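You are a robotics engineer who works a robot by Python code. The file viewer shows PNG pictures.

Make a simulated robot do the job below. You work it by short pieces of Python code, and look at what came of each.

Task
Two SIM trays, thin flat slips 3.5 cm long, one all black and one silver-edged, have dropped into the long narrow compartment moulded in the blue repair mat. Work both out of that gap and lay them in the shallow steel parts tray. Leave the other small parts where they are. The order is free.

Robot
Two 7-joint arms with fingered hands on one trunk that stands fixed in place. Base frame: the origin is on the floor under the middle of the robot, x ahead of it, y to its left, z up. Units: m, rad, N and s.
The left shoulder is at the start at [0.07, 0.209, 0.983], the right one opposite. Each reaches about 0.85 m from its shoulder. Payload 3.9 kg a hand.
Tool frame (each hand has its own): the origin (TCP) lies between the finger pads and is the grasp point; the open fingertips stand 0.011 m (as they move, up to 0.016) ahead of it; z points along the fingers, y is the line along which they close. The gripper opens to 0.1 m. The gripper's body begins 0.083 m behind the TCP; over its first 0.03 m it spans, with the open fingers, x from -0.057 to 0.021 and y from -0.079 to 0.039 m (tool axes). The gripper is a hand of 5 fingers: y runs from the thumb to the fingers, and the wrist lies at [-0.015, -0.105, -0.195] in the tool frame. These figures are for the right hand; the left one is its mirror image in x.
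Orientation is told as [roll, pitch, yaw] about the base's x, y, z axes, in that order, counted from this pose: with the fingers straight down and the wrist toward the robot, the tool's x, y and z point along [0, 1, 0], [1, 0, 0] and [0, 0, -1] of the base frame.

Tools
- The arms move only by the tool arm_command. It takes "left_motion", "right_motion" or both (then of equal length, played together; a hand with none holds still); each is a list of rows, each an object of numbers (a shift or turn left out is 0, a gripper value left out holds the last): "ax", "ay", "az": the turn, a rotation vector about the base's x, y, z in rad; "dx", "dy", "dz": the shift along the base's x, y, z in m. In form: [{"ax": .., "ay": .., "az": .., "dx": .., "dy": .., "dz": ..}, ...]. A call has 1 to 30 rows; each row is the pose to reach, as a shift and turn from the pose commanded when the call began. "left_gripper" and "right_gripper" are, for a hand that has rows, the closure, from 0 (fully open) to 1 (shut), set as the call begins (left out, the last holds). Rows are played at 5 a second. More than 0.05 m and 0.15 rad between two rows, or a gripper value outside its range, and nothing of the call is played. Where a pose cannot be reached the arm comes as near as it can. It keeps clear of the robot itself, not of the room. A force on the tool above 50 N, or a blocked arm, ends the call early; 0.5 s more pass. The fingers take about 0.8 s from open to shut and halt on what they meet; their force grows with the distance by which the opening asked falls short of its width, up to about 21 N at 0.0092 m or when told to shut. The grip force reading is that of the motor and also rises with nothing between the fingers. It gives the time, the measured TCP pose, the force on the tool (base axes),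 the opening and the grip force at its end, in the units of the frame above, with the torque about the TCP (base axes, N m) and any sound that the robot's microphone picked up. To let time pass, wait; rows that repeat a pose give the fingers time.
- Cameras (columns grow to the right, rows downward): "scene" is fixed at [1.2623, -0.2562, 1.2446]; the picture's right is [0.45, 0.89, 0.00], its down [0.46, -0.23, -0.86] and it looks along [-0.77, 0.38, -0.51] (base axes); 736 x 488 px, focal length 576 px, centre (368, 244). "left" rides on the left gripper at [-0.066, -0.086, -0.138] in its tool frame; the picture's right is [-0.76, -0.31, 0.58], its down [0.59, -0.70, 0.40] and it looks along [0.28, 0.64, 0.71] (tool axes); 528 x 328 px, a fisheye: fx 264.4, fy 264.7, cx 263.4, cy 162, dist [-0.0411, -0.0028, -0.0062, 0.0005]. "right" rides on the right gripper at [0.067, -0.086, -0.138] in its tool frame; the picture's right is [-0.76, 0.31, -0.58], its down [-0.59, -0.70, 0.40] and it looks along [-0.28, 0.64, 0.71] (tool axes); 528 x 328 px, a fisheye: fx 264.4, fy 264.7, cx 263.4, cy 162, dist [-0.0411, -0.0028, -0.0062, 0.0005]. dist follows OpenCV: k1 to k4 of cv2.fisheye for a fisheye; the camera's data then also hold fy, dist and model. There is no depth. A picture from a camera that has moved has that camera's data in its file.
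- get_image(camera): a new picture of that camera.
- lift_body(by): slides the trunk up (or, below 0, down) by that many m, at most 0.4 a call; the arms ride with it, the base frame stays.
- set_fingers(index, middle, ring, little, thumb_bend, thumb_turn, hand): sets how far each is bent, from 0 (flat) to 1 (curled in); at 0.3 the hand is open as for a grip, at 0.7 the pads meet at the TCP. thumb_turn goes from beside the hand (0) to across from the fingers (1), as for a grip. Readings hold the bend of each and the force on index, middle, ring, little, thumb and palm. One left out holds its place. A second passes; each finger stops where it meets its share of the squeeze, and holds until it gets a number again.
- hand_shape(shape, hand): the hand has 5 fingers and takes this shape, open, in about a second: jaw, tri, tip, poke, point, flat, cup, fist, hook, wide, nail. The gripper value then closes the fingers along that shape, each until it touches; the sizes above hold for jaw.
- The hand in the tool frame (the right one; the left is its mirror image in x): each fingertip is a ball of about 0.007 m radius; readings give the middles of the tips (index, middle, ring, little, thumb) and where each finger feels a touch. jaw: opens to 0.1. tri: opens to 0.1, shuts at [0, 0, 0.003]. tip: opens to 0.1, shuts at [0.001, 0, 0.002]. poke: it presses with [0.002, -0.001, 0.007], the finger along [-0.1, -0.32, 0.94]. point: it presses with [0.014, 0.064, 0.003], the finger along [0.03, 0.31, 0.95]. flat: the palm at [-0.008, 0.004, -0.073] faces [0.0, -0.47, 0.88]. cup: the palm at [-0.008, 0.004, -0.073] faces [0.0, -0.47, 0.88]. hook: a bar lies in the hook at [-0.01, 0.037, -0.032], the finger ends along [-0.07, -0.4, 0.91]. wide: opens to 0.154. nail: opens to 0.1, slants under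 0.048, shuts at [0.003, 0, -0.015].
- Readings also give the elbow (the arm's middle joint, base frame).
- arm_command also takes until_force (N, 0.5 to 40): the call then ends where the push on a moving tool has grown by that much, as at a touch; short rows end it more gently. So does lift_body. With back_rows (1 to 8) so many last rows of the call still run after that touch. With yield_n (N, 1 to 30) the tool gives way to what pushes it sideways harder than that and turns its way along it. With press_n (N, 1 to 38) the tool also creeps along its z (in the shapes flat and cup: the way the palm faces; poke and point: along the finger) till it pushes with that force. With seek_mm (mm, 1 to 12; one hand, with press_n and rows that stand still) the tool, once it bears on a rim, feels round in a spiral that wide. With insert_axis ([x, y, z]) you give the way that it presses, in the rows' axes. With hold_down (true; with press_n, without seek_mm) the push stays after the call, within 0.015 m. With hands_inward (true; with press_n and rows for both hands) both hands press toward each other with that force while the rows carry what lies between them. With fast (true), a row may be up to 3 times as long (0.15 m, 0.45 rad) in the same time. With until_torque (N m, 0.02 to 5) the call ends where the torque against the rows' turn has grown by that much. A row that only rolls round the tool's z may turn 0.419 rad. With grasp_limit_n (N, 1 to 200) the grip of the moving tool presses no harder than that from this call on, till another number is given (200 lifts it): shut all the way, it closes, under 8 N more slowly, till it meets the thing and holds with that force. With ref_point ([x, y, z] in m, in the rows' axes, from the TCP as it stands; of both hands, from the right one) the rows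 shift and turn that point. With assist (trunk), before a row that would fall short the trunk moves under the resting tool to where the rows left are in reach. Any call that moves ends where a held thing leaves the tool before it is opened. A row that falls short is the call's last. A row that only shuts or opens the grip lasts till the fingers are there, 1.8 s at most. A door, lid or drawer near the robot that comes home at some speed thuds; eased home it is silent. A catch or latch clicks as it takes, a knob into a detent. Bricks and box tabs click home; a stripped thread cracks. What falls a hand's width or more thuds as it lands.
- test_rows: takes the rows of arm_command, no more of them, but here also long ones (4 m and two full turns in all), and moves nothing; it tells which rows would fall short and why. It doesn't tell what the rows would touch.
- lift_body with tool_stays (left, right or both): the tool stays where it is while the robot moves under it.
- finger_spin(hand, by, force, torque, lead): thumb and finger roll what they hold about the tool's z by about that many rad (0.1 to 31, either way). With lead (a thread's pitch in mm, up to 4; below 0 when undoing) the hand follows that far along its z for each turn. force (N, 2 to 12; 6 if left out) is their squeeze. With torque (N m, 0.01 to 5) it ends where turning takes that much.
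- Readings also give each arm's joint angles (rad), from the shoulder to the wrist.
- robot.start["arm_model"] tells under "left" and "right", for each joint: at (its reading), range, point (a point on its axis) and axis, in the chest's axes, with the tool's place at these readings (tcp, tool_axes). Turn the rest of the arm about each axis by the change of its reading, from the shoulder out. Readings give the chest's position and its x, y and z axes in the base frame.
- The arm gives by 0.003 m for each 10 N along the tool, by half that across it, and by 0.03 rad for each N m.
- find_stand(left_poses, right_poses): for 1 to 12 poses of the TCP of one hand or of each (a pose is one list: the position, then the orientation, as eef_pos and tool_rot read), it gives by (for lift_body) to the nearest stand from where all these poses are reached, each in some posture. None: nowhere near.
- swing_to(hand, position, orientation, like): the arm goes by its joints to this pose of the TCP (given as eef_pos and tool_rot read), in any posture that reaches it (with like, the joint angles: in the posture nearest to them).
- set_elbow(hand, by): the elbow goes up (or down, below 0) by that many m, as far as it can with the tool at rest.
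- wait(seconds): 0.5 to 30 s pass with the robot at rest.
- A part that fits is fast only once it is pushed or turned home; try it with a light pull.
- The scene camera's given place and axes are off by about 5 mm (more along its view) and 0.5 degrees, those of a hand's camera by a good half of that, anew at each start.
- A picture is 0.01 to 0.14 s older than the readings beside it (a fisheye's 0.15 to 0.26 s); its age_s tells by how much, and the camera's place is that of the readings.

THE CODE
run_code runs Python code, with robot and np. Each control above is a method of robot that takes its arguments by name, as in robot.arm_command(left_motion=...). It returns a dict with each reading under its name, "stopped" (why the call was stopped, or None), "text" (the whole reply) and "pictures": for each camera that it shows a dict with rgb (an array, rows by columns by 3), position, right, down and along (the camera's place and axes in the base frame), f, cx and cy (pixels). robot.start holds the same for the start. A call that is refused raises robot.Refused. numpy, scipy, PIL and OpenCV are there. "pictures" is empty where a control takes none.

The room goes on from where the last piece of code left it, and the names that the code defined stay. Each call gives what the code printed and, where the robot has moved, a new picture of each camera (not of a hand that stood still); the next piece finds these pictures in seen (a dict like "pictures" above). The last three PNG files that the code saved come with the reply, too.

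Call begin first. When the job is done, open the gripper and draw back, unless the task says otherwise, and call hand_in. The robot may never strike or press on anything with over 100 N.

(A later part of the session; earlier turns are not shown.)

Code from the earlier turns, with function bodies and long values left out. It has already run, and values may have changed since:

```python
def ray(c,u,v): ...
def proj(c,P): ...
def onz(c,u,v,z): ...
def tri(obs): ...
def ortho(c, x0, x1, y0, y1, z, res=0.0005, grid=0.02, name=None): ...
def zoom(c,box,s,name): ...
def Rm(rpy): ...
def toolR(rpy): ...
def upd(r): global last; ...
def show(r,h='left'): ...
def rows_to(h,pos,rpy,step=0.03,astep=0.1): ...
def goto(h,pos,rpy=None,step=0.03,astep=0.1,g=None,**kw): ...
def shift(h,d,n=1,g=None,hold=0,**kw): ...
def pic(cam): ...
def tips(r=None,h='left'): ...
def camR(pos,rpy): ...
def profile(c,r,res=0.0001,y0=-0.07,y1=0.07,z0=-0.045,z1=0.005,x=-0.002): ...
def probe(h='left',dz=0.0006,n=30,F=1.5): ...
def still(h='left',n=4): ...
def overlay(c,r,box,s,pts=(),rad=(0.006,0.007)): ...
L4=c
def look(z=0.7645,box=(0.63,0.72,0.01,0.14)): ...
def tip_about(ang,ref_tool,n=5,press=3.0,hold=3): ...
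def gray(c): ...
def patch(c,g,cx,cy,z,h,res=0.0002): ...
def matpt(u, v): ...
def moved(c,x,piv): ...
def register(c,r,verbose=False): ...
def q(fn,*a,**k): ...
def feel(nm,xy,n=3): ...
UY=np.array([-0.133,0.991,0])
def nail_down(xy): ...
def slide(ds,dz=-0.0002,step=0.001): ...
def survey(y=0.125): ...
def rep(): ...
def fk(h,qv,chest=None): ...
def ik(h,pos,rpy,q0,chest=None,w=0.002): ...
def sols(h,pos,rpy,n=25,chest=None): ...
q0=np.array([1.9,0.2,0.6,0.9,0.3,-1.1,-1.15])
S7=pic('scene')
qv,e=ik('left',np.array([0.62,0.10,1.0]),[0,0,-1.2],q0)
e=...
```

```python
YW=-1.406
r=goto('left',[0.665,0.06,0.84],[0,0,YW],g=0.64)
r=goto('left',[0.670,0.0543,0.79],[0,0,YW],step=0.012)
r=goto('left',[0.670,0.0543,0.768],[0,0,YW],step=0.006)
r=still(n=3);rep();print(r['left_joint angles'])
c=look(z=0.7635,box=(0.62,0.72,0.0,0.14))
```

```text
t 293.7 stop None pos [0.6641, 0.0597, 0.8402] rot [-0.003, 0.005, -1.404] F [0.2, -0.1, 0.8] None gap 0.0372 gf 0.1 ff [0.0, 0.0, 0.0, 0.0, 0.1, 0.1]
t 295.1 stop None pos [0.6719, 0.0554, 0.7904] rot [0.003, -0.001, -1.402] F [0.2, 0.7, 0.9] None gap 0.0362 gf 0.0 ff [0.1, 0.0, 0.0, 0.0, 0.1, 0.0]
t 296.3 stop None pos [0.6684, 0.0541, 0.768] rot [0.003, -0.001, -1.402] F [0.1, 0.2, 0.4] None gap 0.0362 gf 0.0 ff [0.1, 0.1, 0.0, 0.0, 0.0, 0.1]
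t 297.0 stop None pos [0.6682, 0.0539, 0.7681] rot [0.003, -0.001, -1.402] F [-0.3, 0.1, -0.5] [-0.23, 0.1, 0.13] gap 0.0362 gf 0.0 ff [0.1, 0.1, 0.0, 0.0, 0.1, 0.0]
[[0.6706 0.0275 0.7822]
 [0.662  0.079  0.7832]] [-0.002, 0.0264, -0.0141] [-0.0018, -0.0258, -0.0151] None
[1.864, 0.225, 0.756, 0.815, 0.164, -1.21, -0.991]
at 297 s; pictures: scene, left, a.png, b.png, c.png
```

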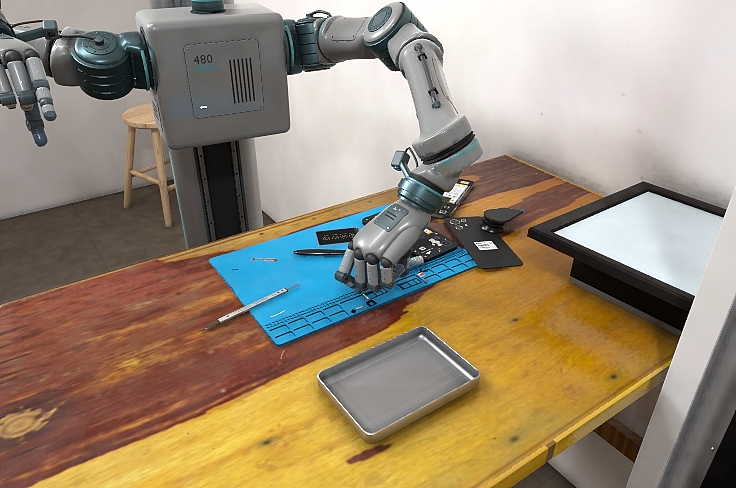

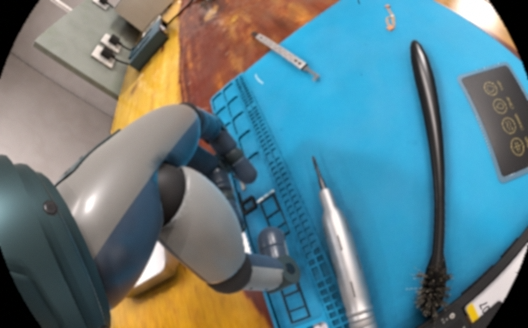

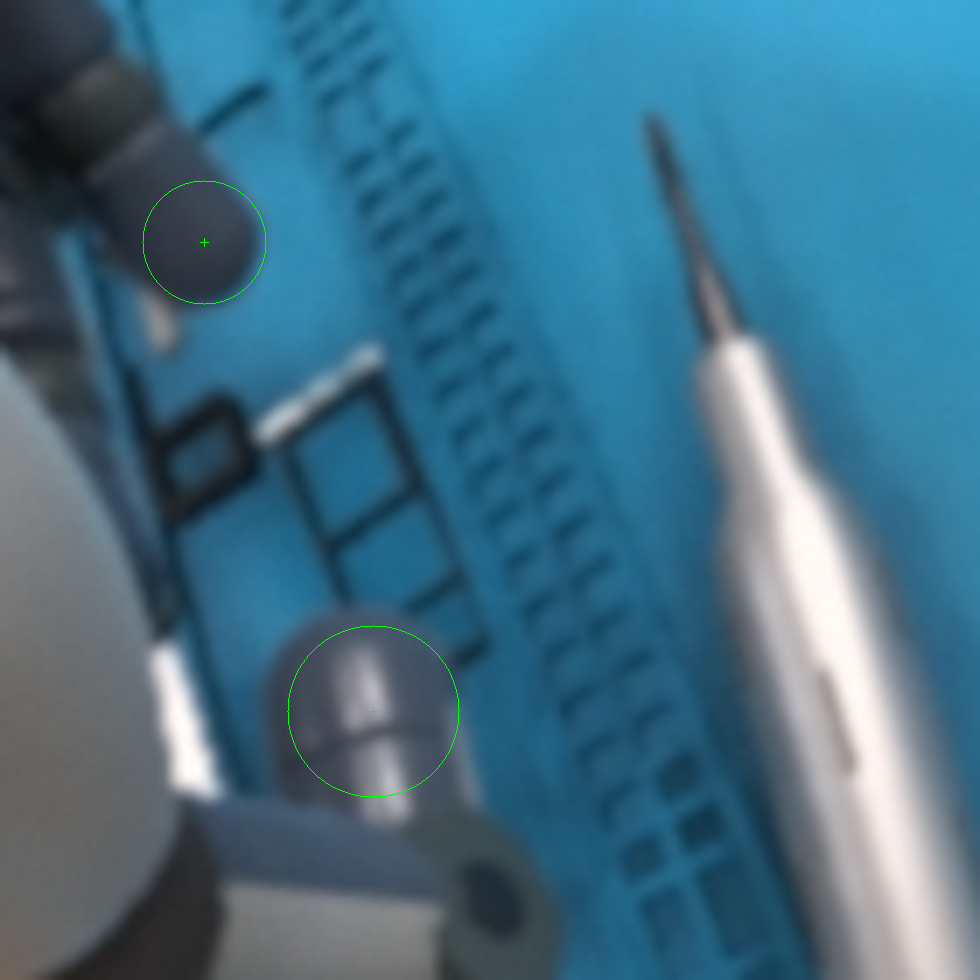

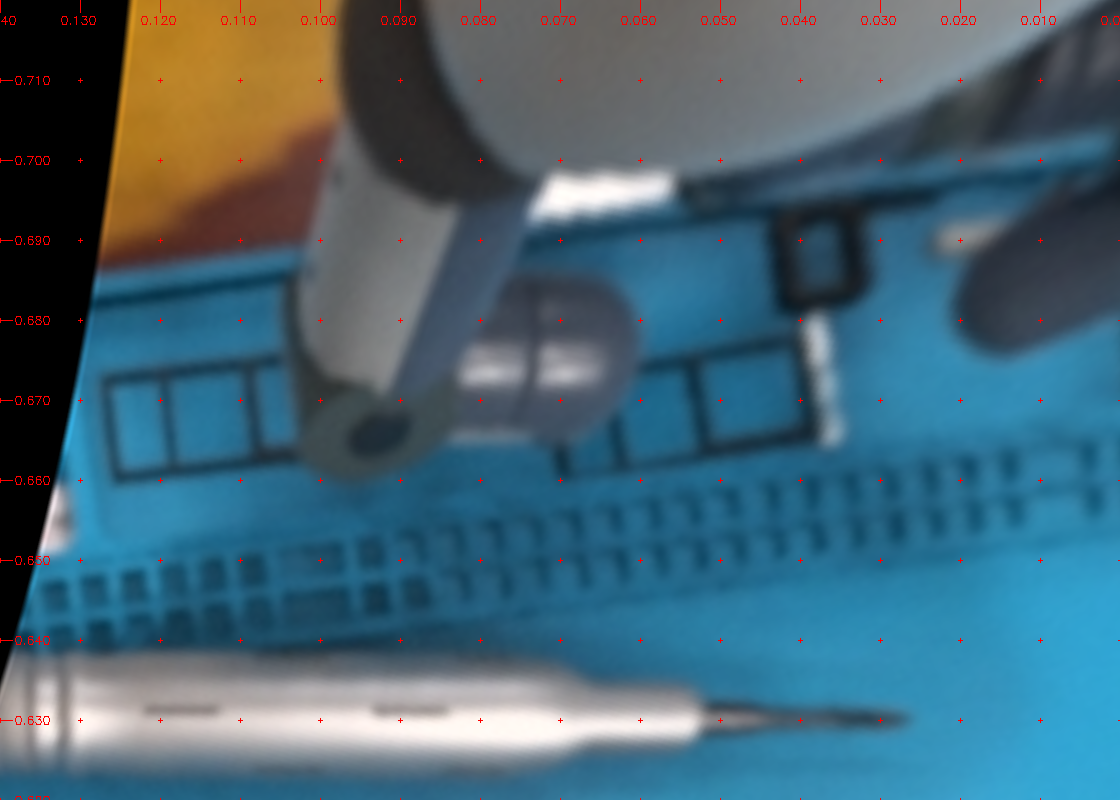

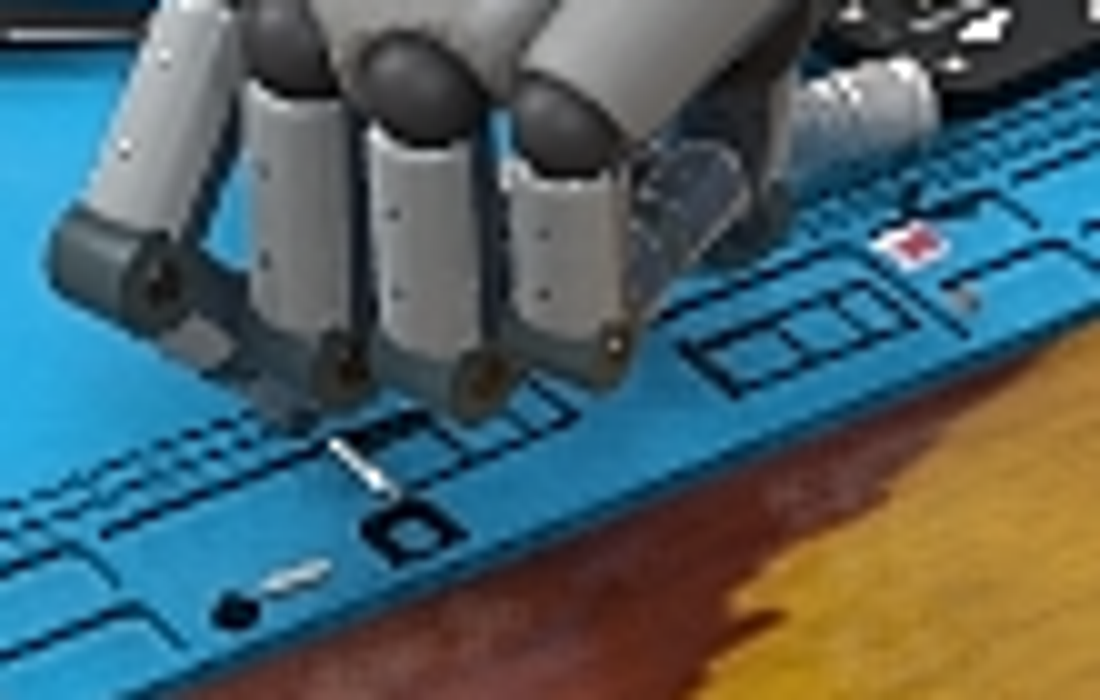

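```python
r=shift('left',[0.0026,0.0015,-0.007],n=4,hold=1)
r=probe(dz=0.0005,n=20,F=1.8)
r=upd(robot.arm_command(left_motion=[{}]*6,press_n=3));show(r);rep()
c=look(z=0.7635,box=(0.62,0.72,0.0,0.14))
```

```text
t 298.1 stop None pos [0.6711, 0.0557, 0.7612] rot [0.003, -0.001, -1.404] F [0.8, 1.1, 0.5] None gap 0.0362 gf 0.1 ff [0.0, 0.0, 0.0, 0.0, 0.0, 0.1]
t 301.4 stop stopped in row 14 (left hand): the force on the tool changed by as much as was asked; the commanded pose now lies on the row's line, as far along as the tool got pos [0.6702, 0.0557, 0.7574] rot [0.003, -0.003, -1.404] F [0.2, 0.0, 2.2] None gap 0.0346 gf 0.0 ff [1.8, 0.0, 0.1, 0.1, 0.0, 0.1]
t 302.7 stop None pos [0.6707, 0.0541, 0.7559] rot [0.003, -0.003, -1.402] F [0.6, 0.3, 2.9] [0.49, -0.67, 2.39] gap 0.0362 gf 0.0 ff [3.1, 0.1, 0.0, 0.0, 0.0, 0.0]
[[0.6727 0.0288 0.7697]
 [0.6645 0.0793 0.7709]] [-0.0022, 0.0253, -0.0137] [-0.0018, -0.0258, -0.0151] [[-0.0053, 0.0251, -0.0056], None, None, None, None]
 touch base [0.6697 0.0285 0.7616]
at 303 s; pictures: scene, left, a.png, b.png, c.png
```

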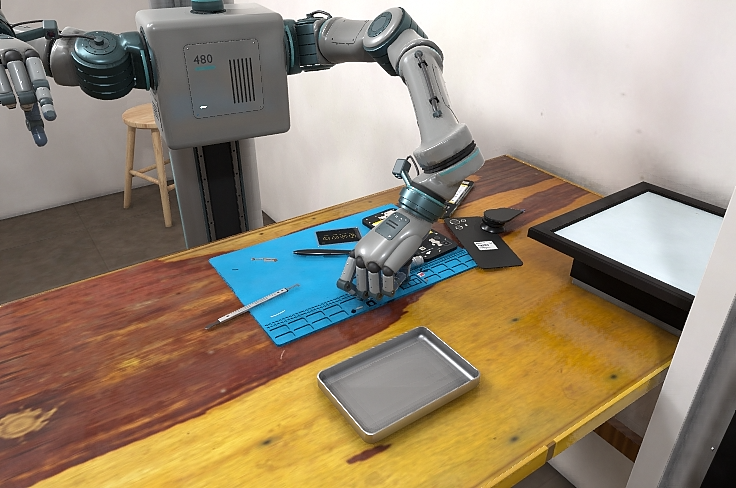

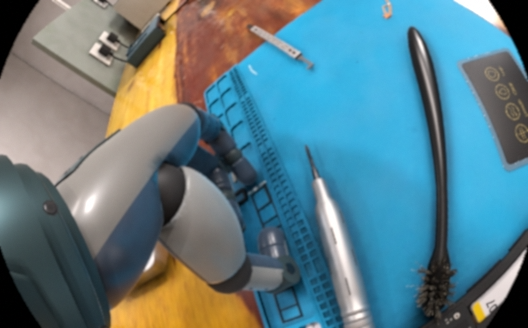

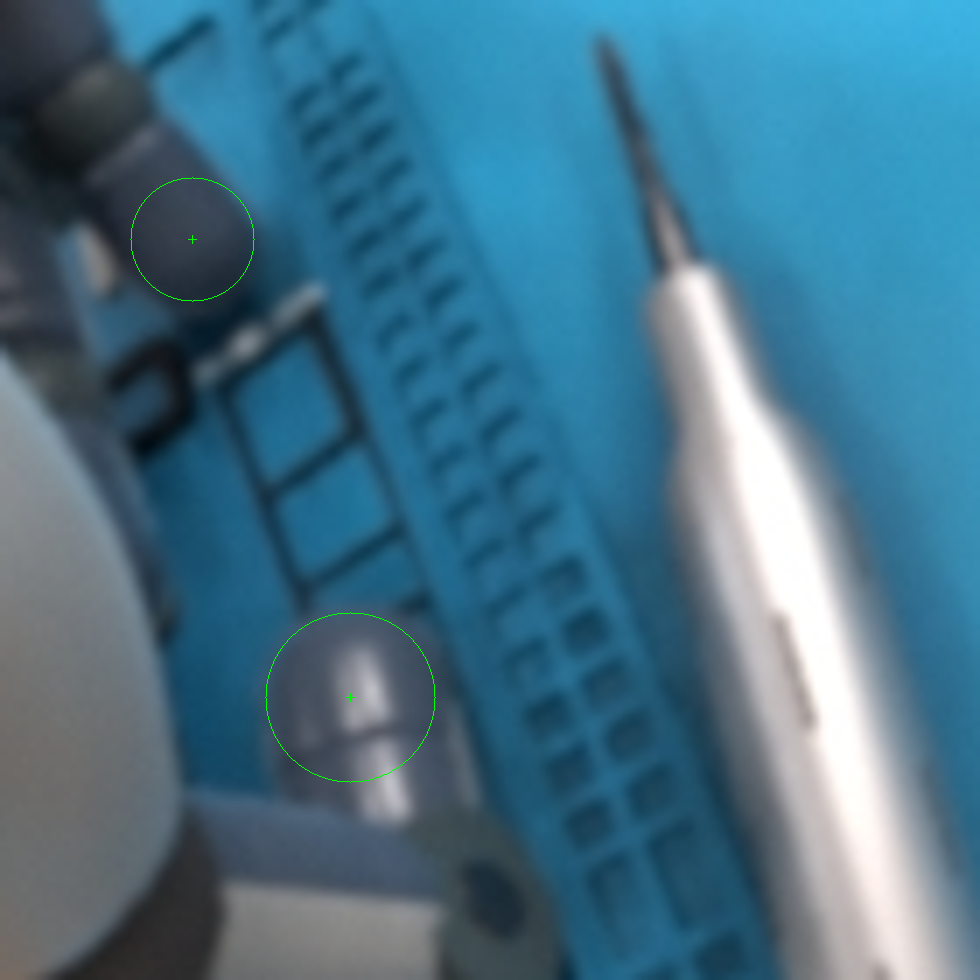

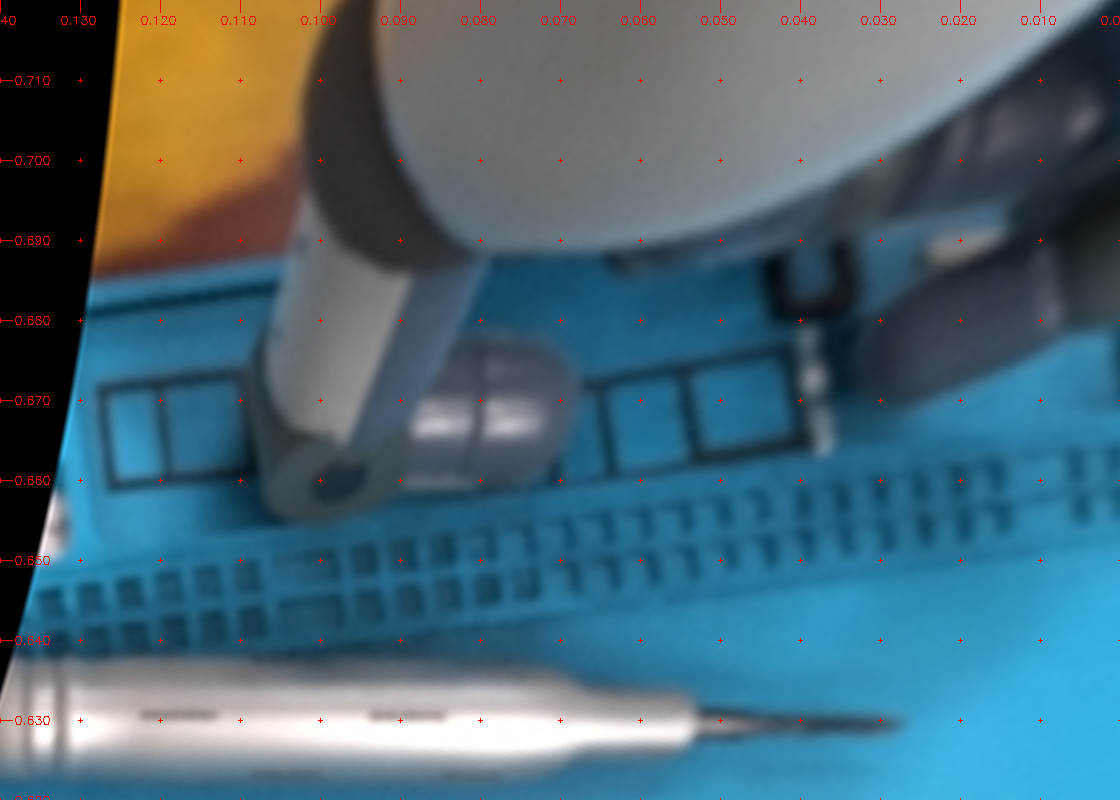

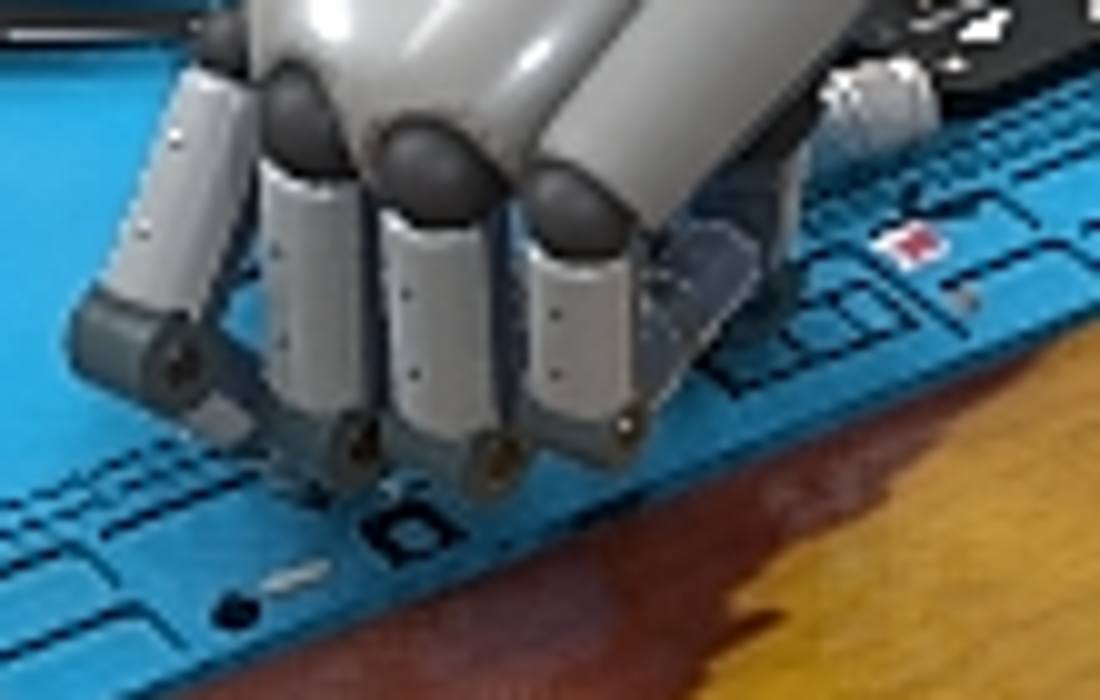

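```python
for k in range(4):
    r=tip_about(-0.012,[-0.003,0.025,-0.0056],n=2,hold=4)
    ff=r['left_finger forces']
    if ff[4]>=1.3*ff[0]:break
rep()
c=look(z=0.7635,box=(0.62,0.72,0.0,0.14))
```

```text
t 304.1 stop None pos [0.6707, 0.0541, 0.7562] rot [0.001, -0.01, -1.406] F [1.1, -0.2, 3.0] [0.34, -0.45, 2.72] gap 0.0362 gf 0.1 ff [3.1, 0.0, 0.1, 0.1, 0.0, 0.0]
[[0.6726 0.0289 0.7702]
 [0.6645 0.0799 0.7708]] [-0.0022, 0.0253, -0.0137] [-0.0019, -0.0263, -0.0149] [[-0.0054, 0.0241, -0.0044], None, None, None, None]
t 305.6 stop None pos [0.6703, 0.0541, 0.7563] rot [0.005, -0.022, -1.404] F [1.1, -0.2, 2.5] [0.52, -0.06, 2.89] gap 0.0361 gf 0.0 ff [0.6, 0.1, 0.0, 0.0, 2.2, 0.1]
[[0.6722 0.0291 0.7705]
 [0.6639 0.08   0.7706]] [-0.0022, 0.0253, -0.0137] [-0.0019, -0.0263, -0.0149] [[-0.0055, 0.0258, -0.0045], None, None, None, [-0.0003, -0.0382, -0.0088]]
[[0.6722 0.0291 0.7705]
 [0.6639 0.08   0.7706]] [-0.0022, 0.0253, -0.0137] [-0.0019, -0.0263, -0.0149] [[-0.0055, 0.0258, -0.0045], None, None, None, [-0.0003, -0.0382, -0.0088]]
 touch base [0.6691 0.0278 0.7613]
 touch base [0.6636 0.0919 0.7643]
at 306 s; pictures: scene, a.png, b.png, c.png
```

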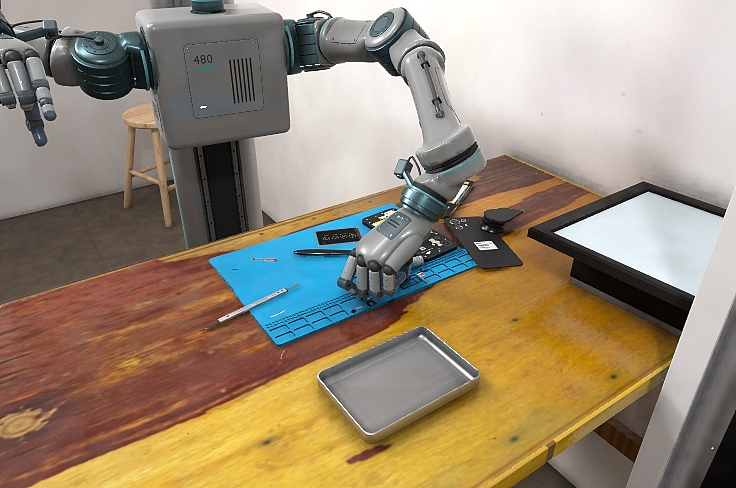

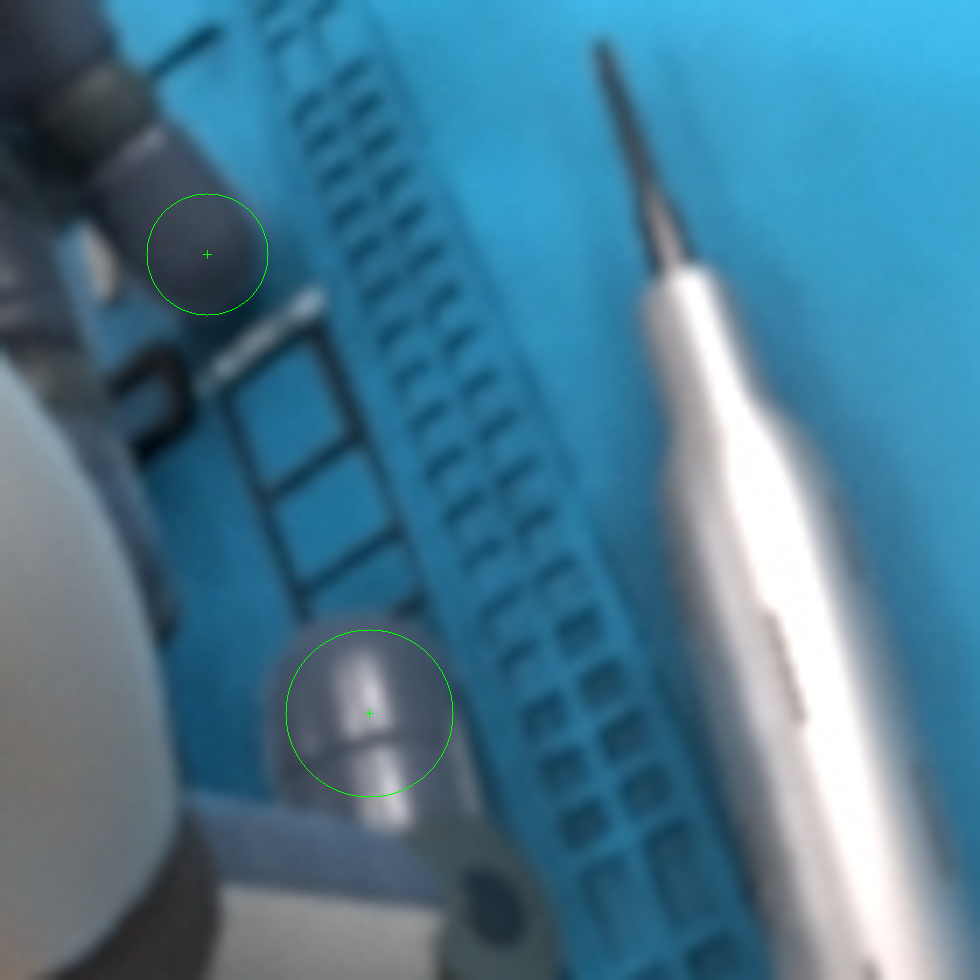

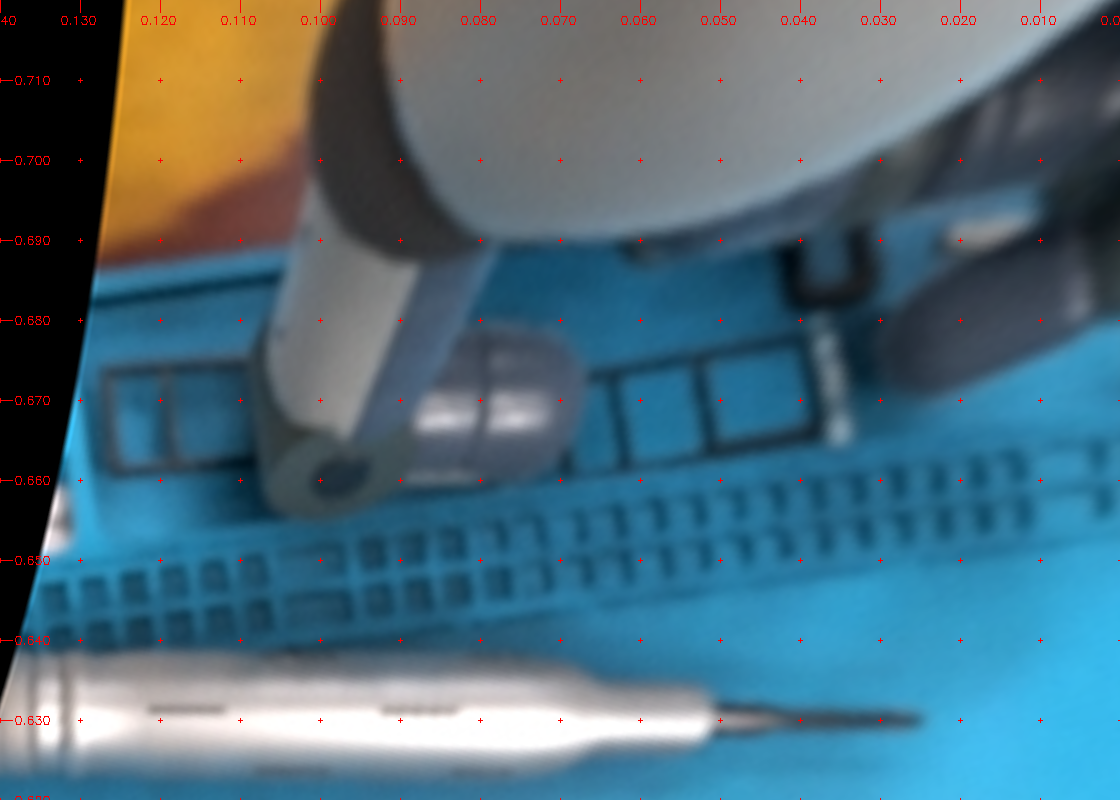

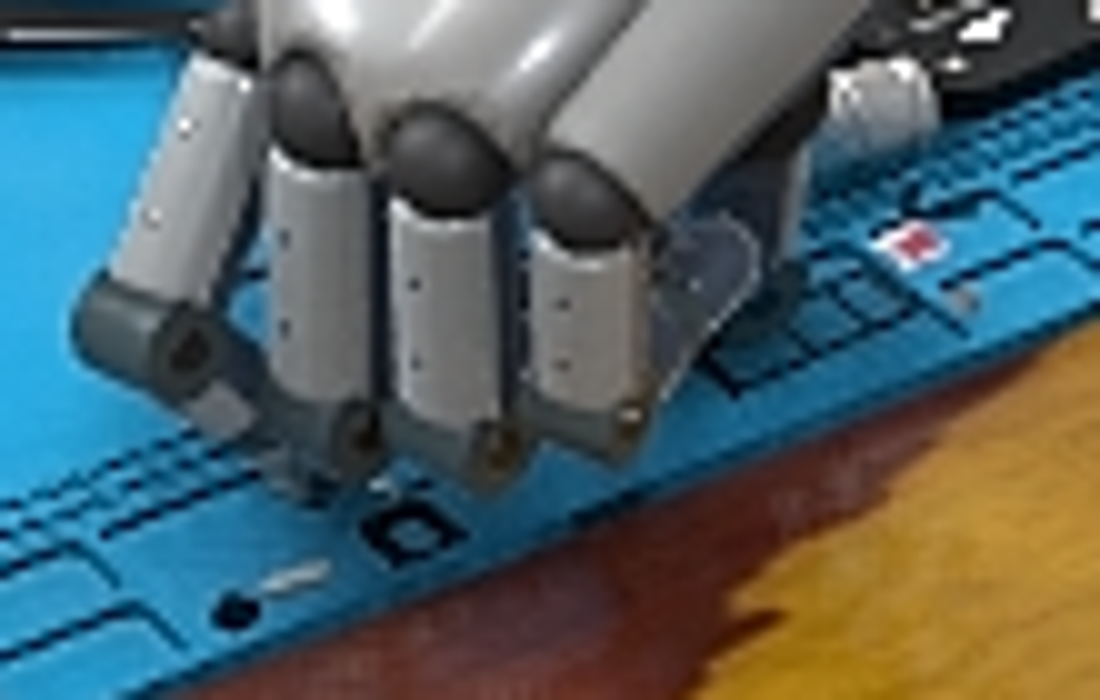

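```python
r=upd(robot.arm_command(left_motion=[dict(dz=0.0015),dict(dz=0.003),dict(dz=0.003,dy=-0.002),dict(dz=0.003,dy=-0.0035,dx=0.0003),dict(dz=0.003,dy=-0.0035,dx=0.0003)]));show(r)
r=probe(dz=0.0005,n=12,F=1.8)
r=upd(robot.arm_command(left_motion=[{}]*6,press_n=3));show(r);rep()
c=look(z=0.7635,box=(0.62,0.72,0.0,0.14))
```

```text
t 306.7 stop None pos [0.672, 0.0525, 0.7585] rot [0.002, -0.027, -1.405] F [0.3, 0.0, -0.5] None gap 0.0356 gf 0.0 ff [0.0, 0.0, 0.0, 0.0, 0.1, 0.1]
t 308.5 stop stopped in row 7 (left hand): the force on the tool changed by as much as was asked; the commanded pose now lies on the row's line, as far along as the tool got pos [0.6711, 0.0516, 0.757] rot [0.002, -0.027, -1.405] F [-0.5, 0.0, 0.7] None gap 0.0356 gf 0.0 ff [0.1, 0.0, 0.0, 0.0, 0.4, 0.0]
t 310.0 stop None pos [0.6713, 0.0518, 0.7567] rot [0.004, -0.027, -1.405] F [0.5, 0.5, 3.4] [0.14, 0.39, 2.59] gap 0.0363 gf 0.0 ff [0.1, 0.1, 0.0, 0.0, 3.5, 0.1]
[[0.6732 0.0268 0.7711]
 [0.6651 0.0771 0.7714]] [-0.0022, 0.0253, -0.0137] [-0.0019, -0.0256, -0.0154] [None, None, None, None, [0.0014, -0.0205, -0.0072]]
 touch base [0.6692 0.0724 0.7633]
at 310 s; pictures: scene, a.png, b.png, c.png
```

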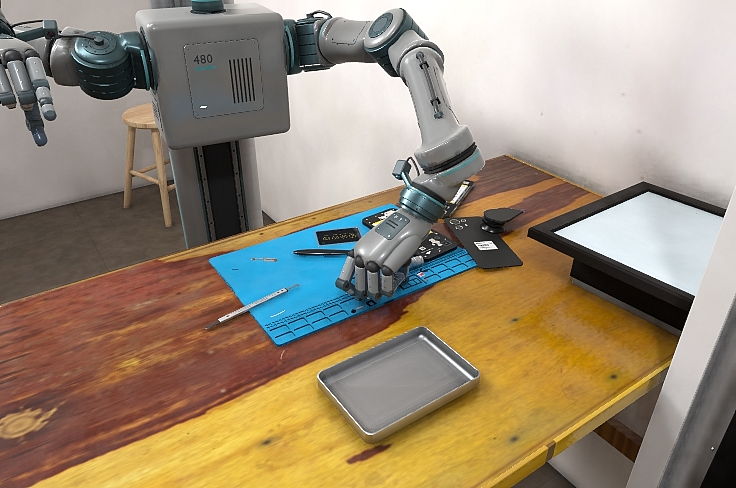

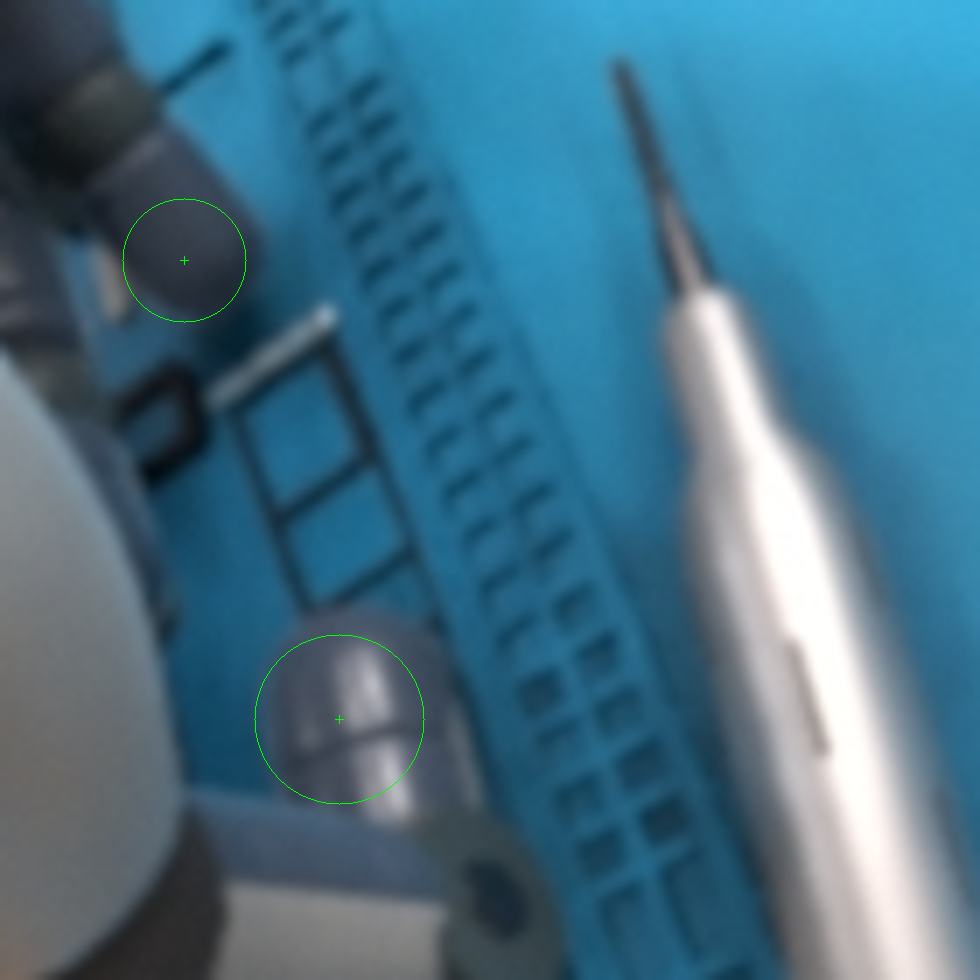

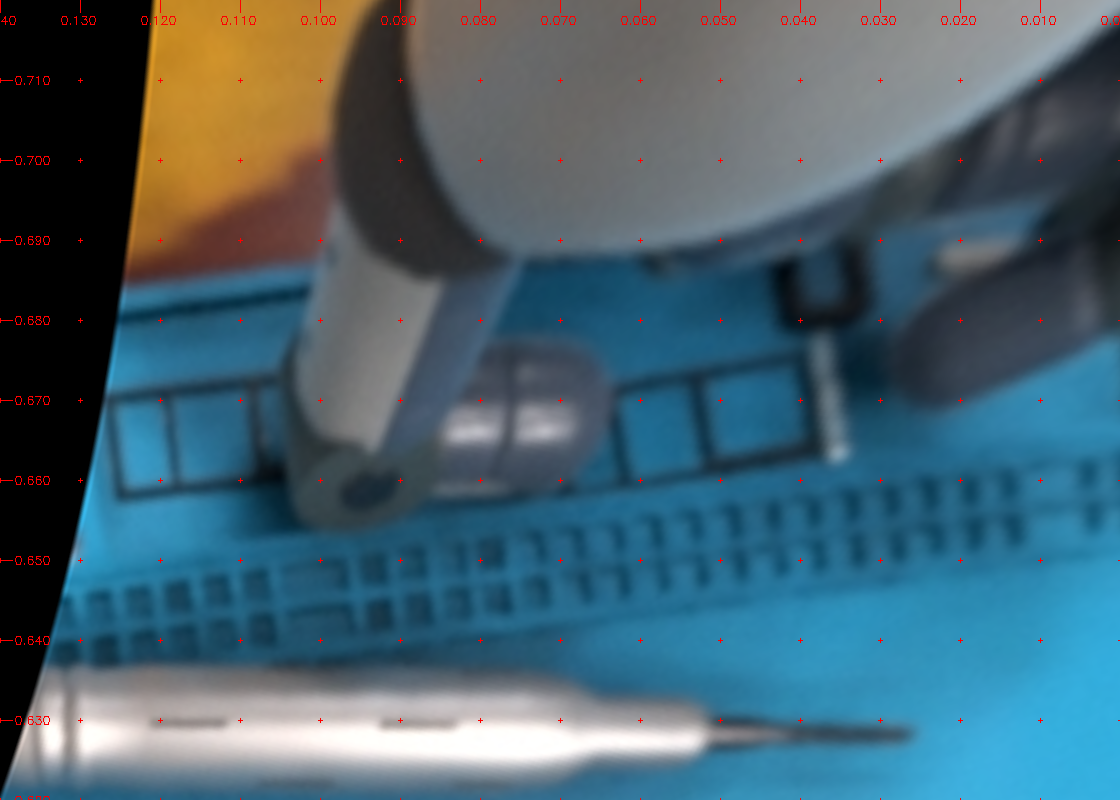

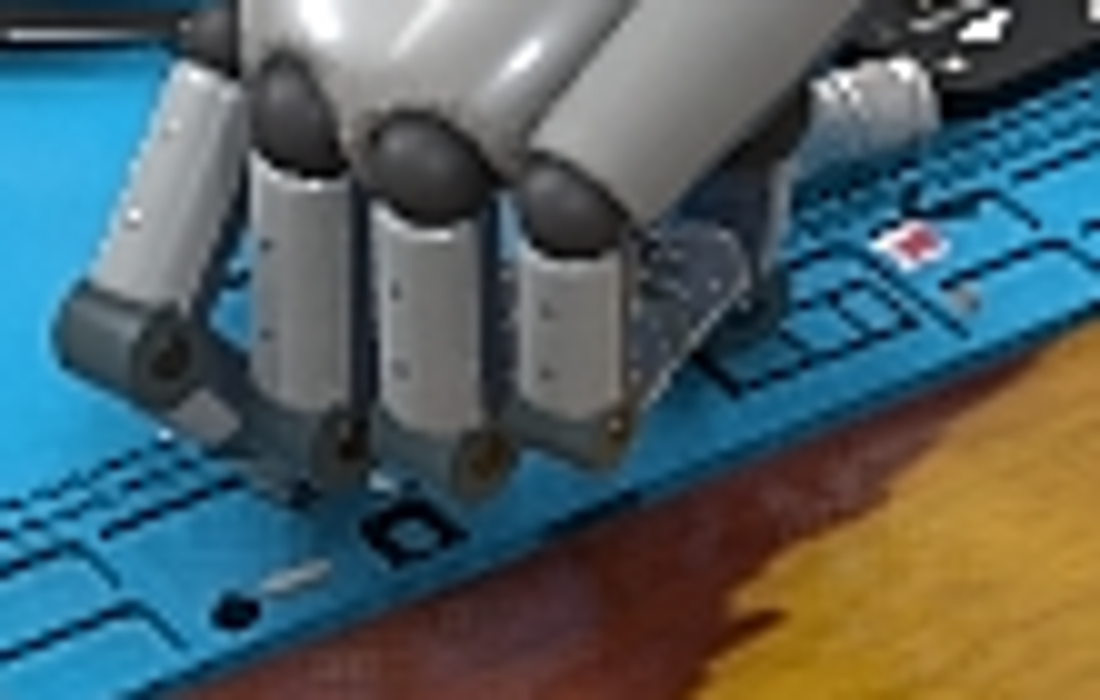

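```python
r=upd(robot.arm_command(left_motion=[dict(dz=0.0015),dict(dz=0.003),dict(dz=0.003,dy=0.001),dict(dz=0.003,dy=0.0018,dx=-0.0003),dict(dz=0.003,dy=0.0018,dx=-0.0003)]));show(r)
r=probe(dz=0.0005,n=12,F=1.8)
r=upd(robot.arm_command(left_motion=[{}]*6,press_n=3));show(r);rep()
c=look(z=0.7635,box=(0.62,0.72,0.0,0.14))
```

```text
t 311.1 stop None pos [0.6709, 0.0539, 0.7577] rot [0.002, -0.027, -1.405] F [-0.3, 0.3, -1.1] None gap 0.0361 gf 0.1 ff [0.0, 0.0, 0.0, 0.0, 0.1, 0.1]
t 312.9 stop stopped in row 6 (left hand): the force on the tool changed by as much as was asked; the commanded pose now lies on the row's line, as far along as the tool got pos [0.6711, 0.0526, 0.7561] rot [0.002, -0.027, -1.405] F [-0.1, 0.2, 0.6] None gap 0.0367 gf 0.1 ff [0.0, 0.0, 0.0, 0.1, 0.4, 0.0]
t 314.2 stop None pos [0.6712, 0.0527, 0.7557] rot [0.004, -0.022, -1.405] F [-0.3, -0.3, 2.9] [-0.2, -0.15, 2.75] gap 0.0368 gf 0.1 ff [0.0, 0.0, 0.1, 0.0, 3.1, 0.0]
[[0.6742 0.0279 0.7699]
 [0.665  0.078  0.7705]] [-0.0011, 0.0253, -0.0137] [-0.0019, -0.0256, -0.0154] [None, None, None, None, [-0.0004, -0.0397, -0.0086]]
 touch base [0.6642 0.092  0.7634]
at 314 s; pictures: scene, a.png, b.png, c.png
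```

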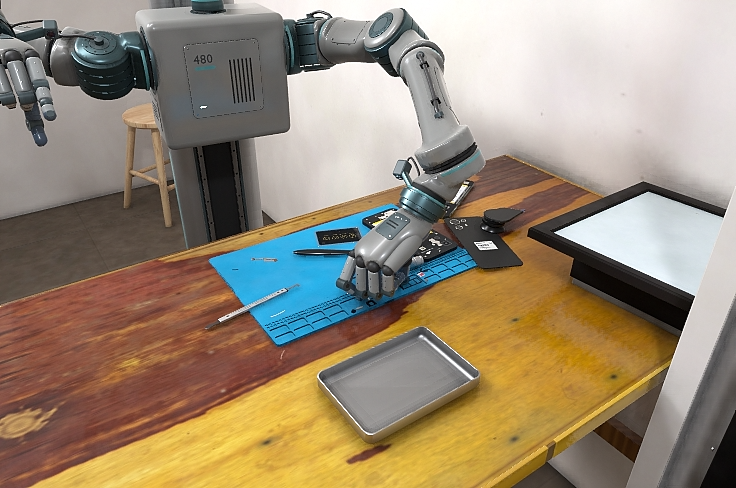

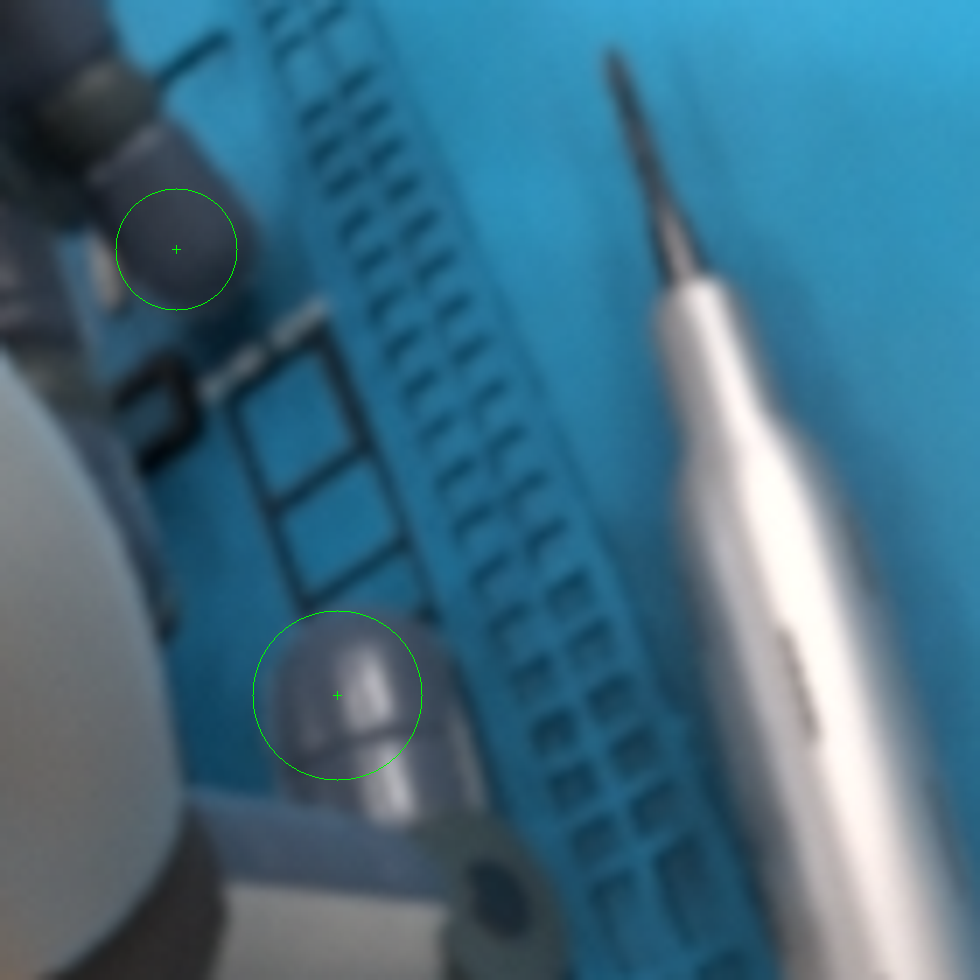

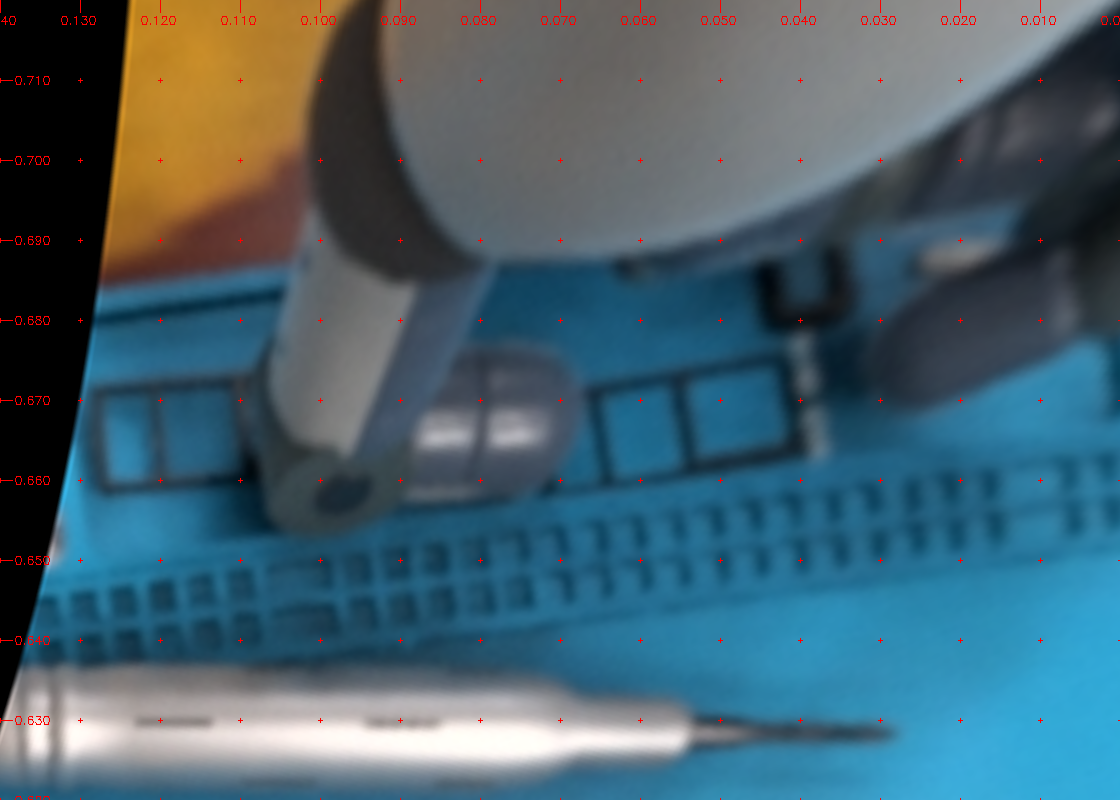

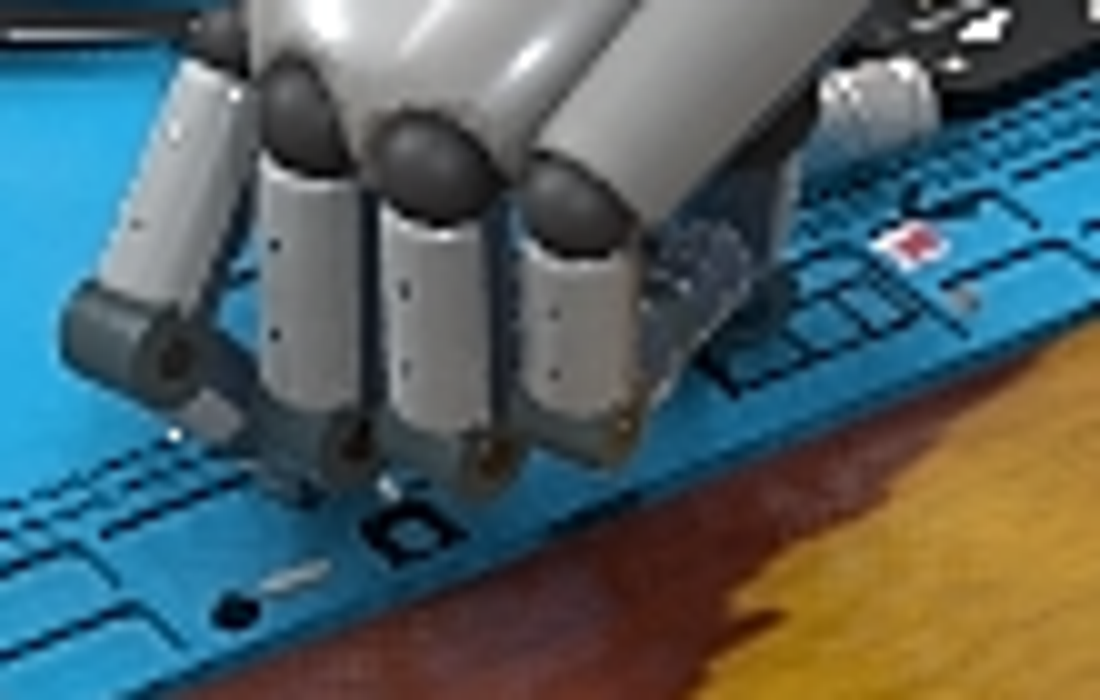

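```python
rows=[{}]*3+[dict(dy=-0.0007*(i+1),dx=0.00003*(i+1)) for i in range(10)]+[dict(dy=-0.007,dx=0.0003)]*3
r=upd(robot.arm_command(left_motion=rows,press_n=1.2));show(r);rep()
c=look(z=0.7635,box=(0.62,0.72,0.0,0.14))
```

```text
t 317.6 stop None pos [0.6715, 0.0461, 0.7576] rot [0.004, -0.026, -1.405] F [-0.5, -0.2, 0.5] [0.12, 0.55, 1.57] gap 0.037 gf 0.0 ff [0.1, 0.1, 0.1, 0.0, 0.7, 0.0]
[[0.6745 0.0213 0.7719]
 [0.6653 0.0714 0.7723]] [-0.0011, 0.0253, -0.0137] [-0.0019, -0.0256, -0.0154] [None, None, None, None, [0.0018, -0.0262, -0.0068]]
 touch base [0.6689 0.0724 0.7637]
at 318 s; pictures: scene, left, a.png, b.png, c.png
```

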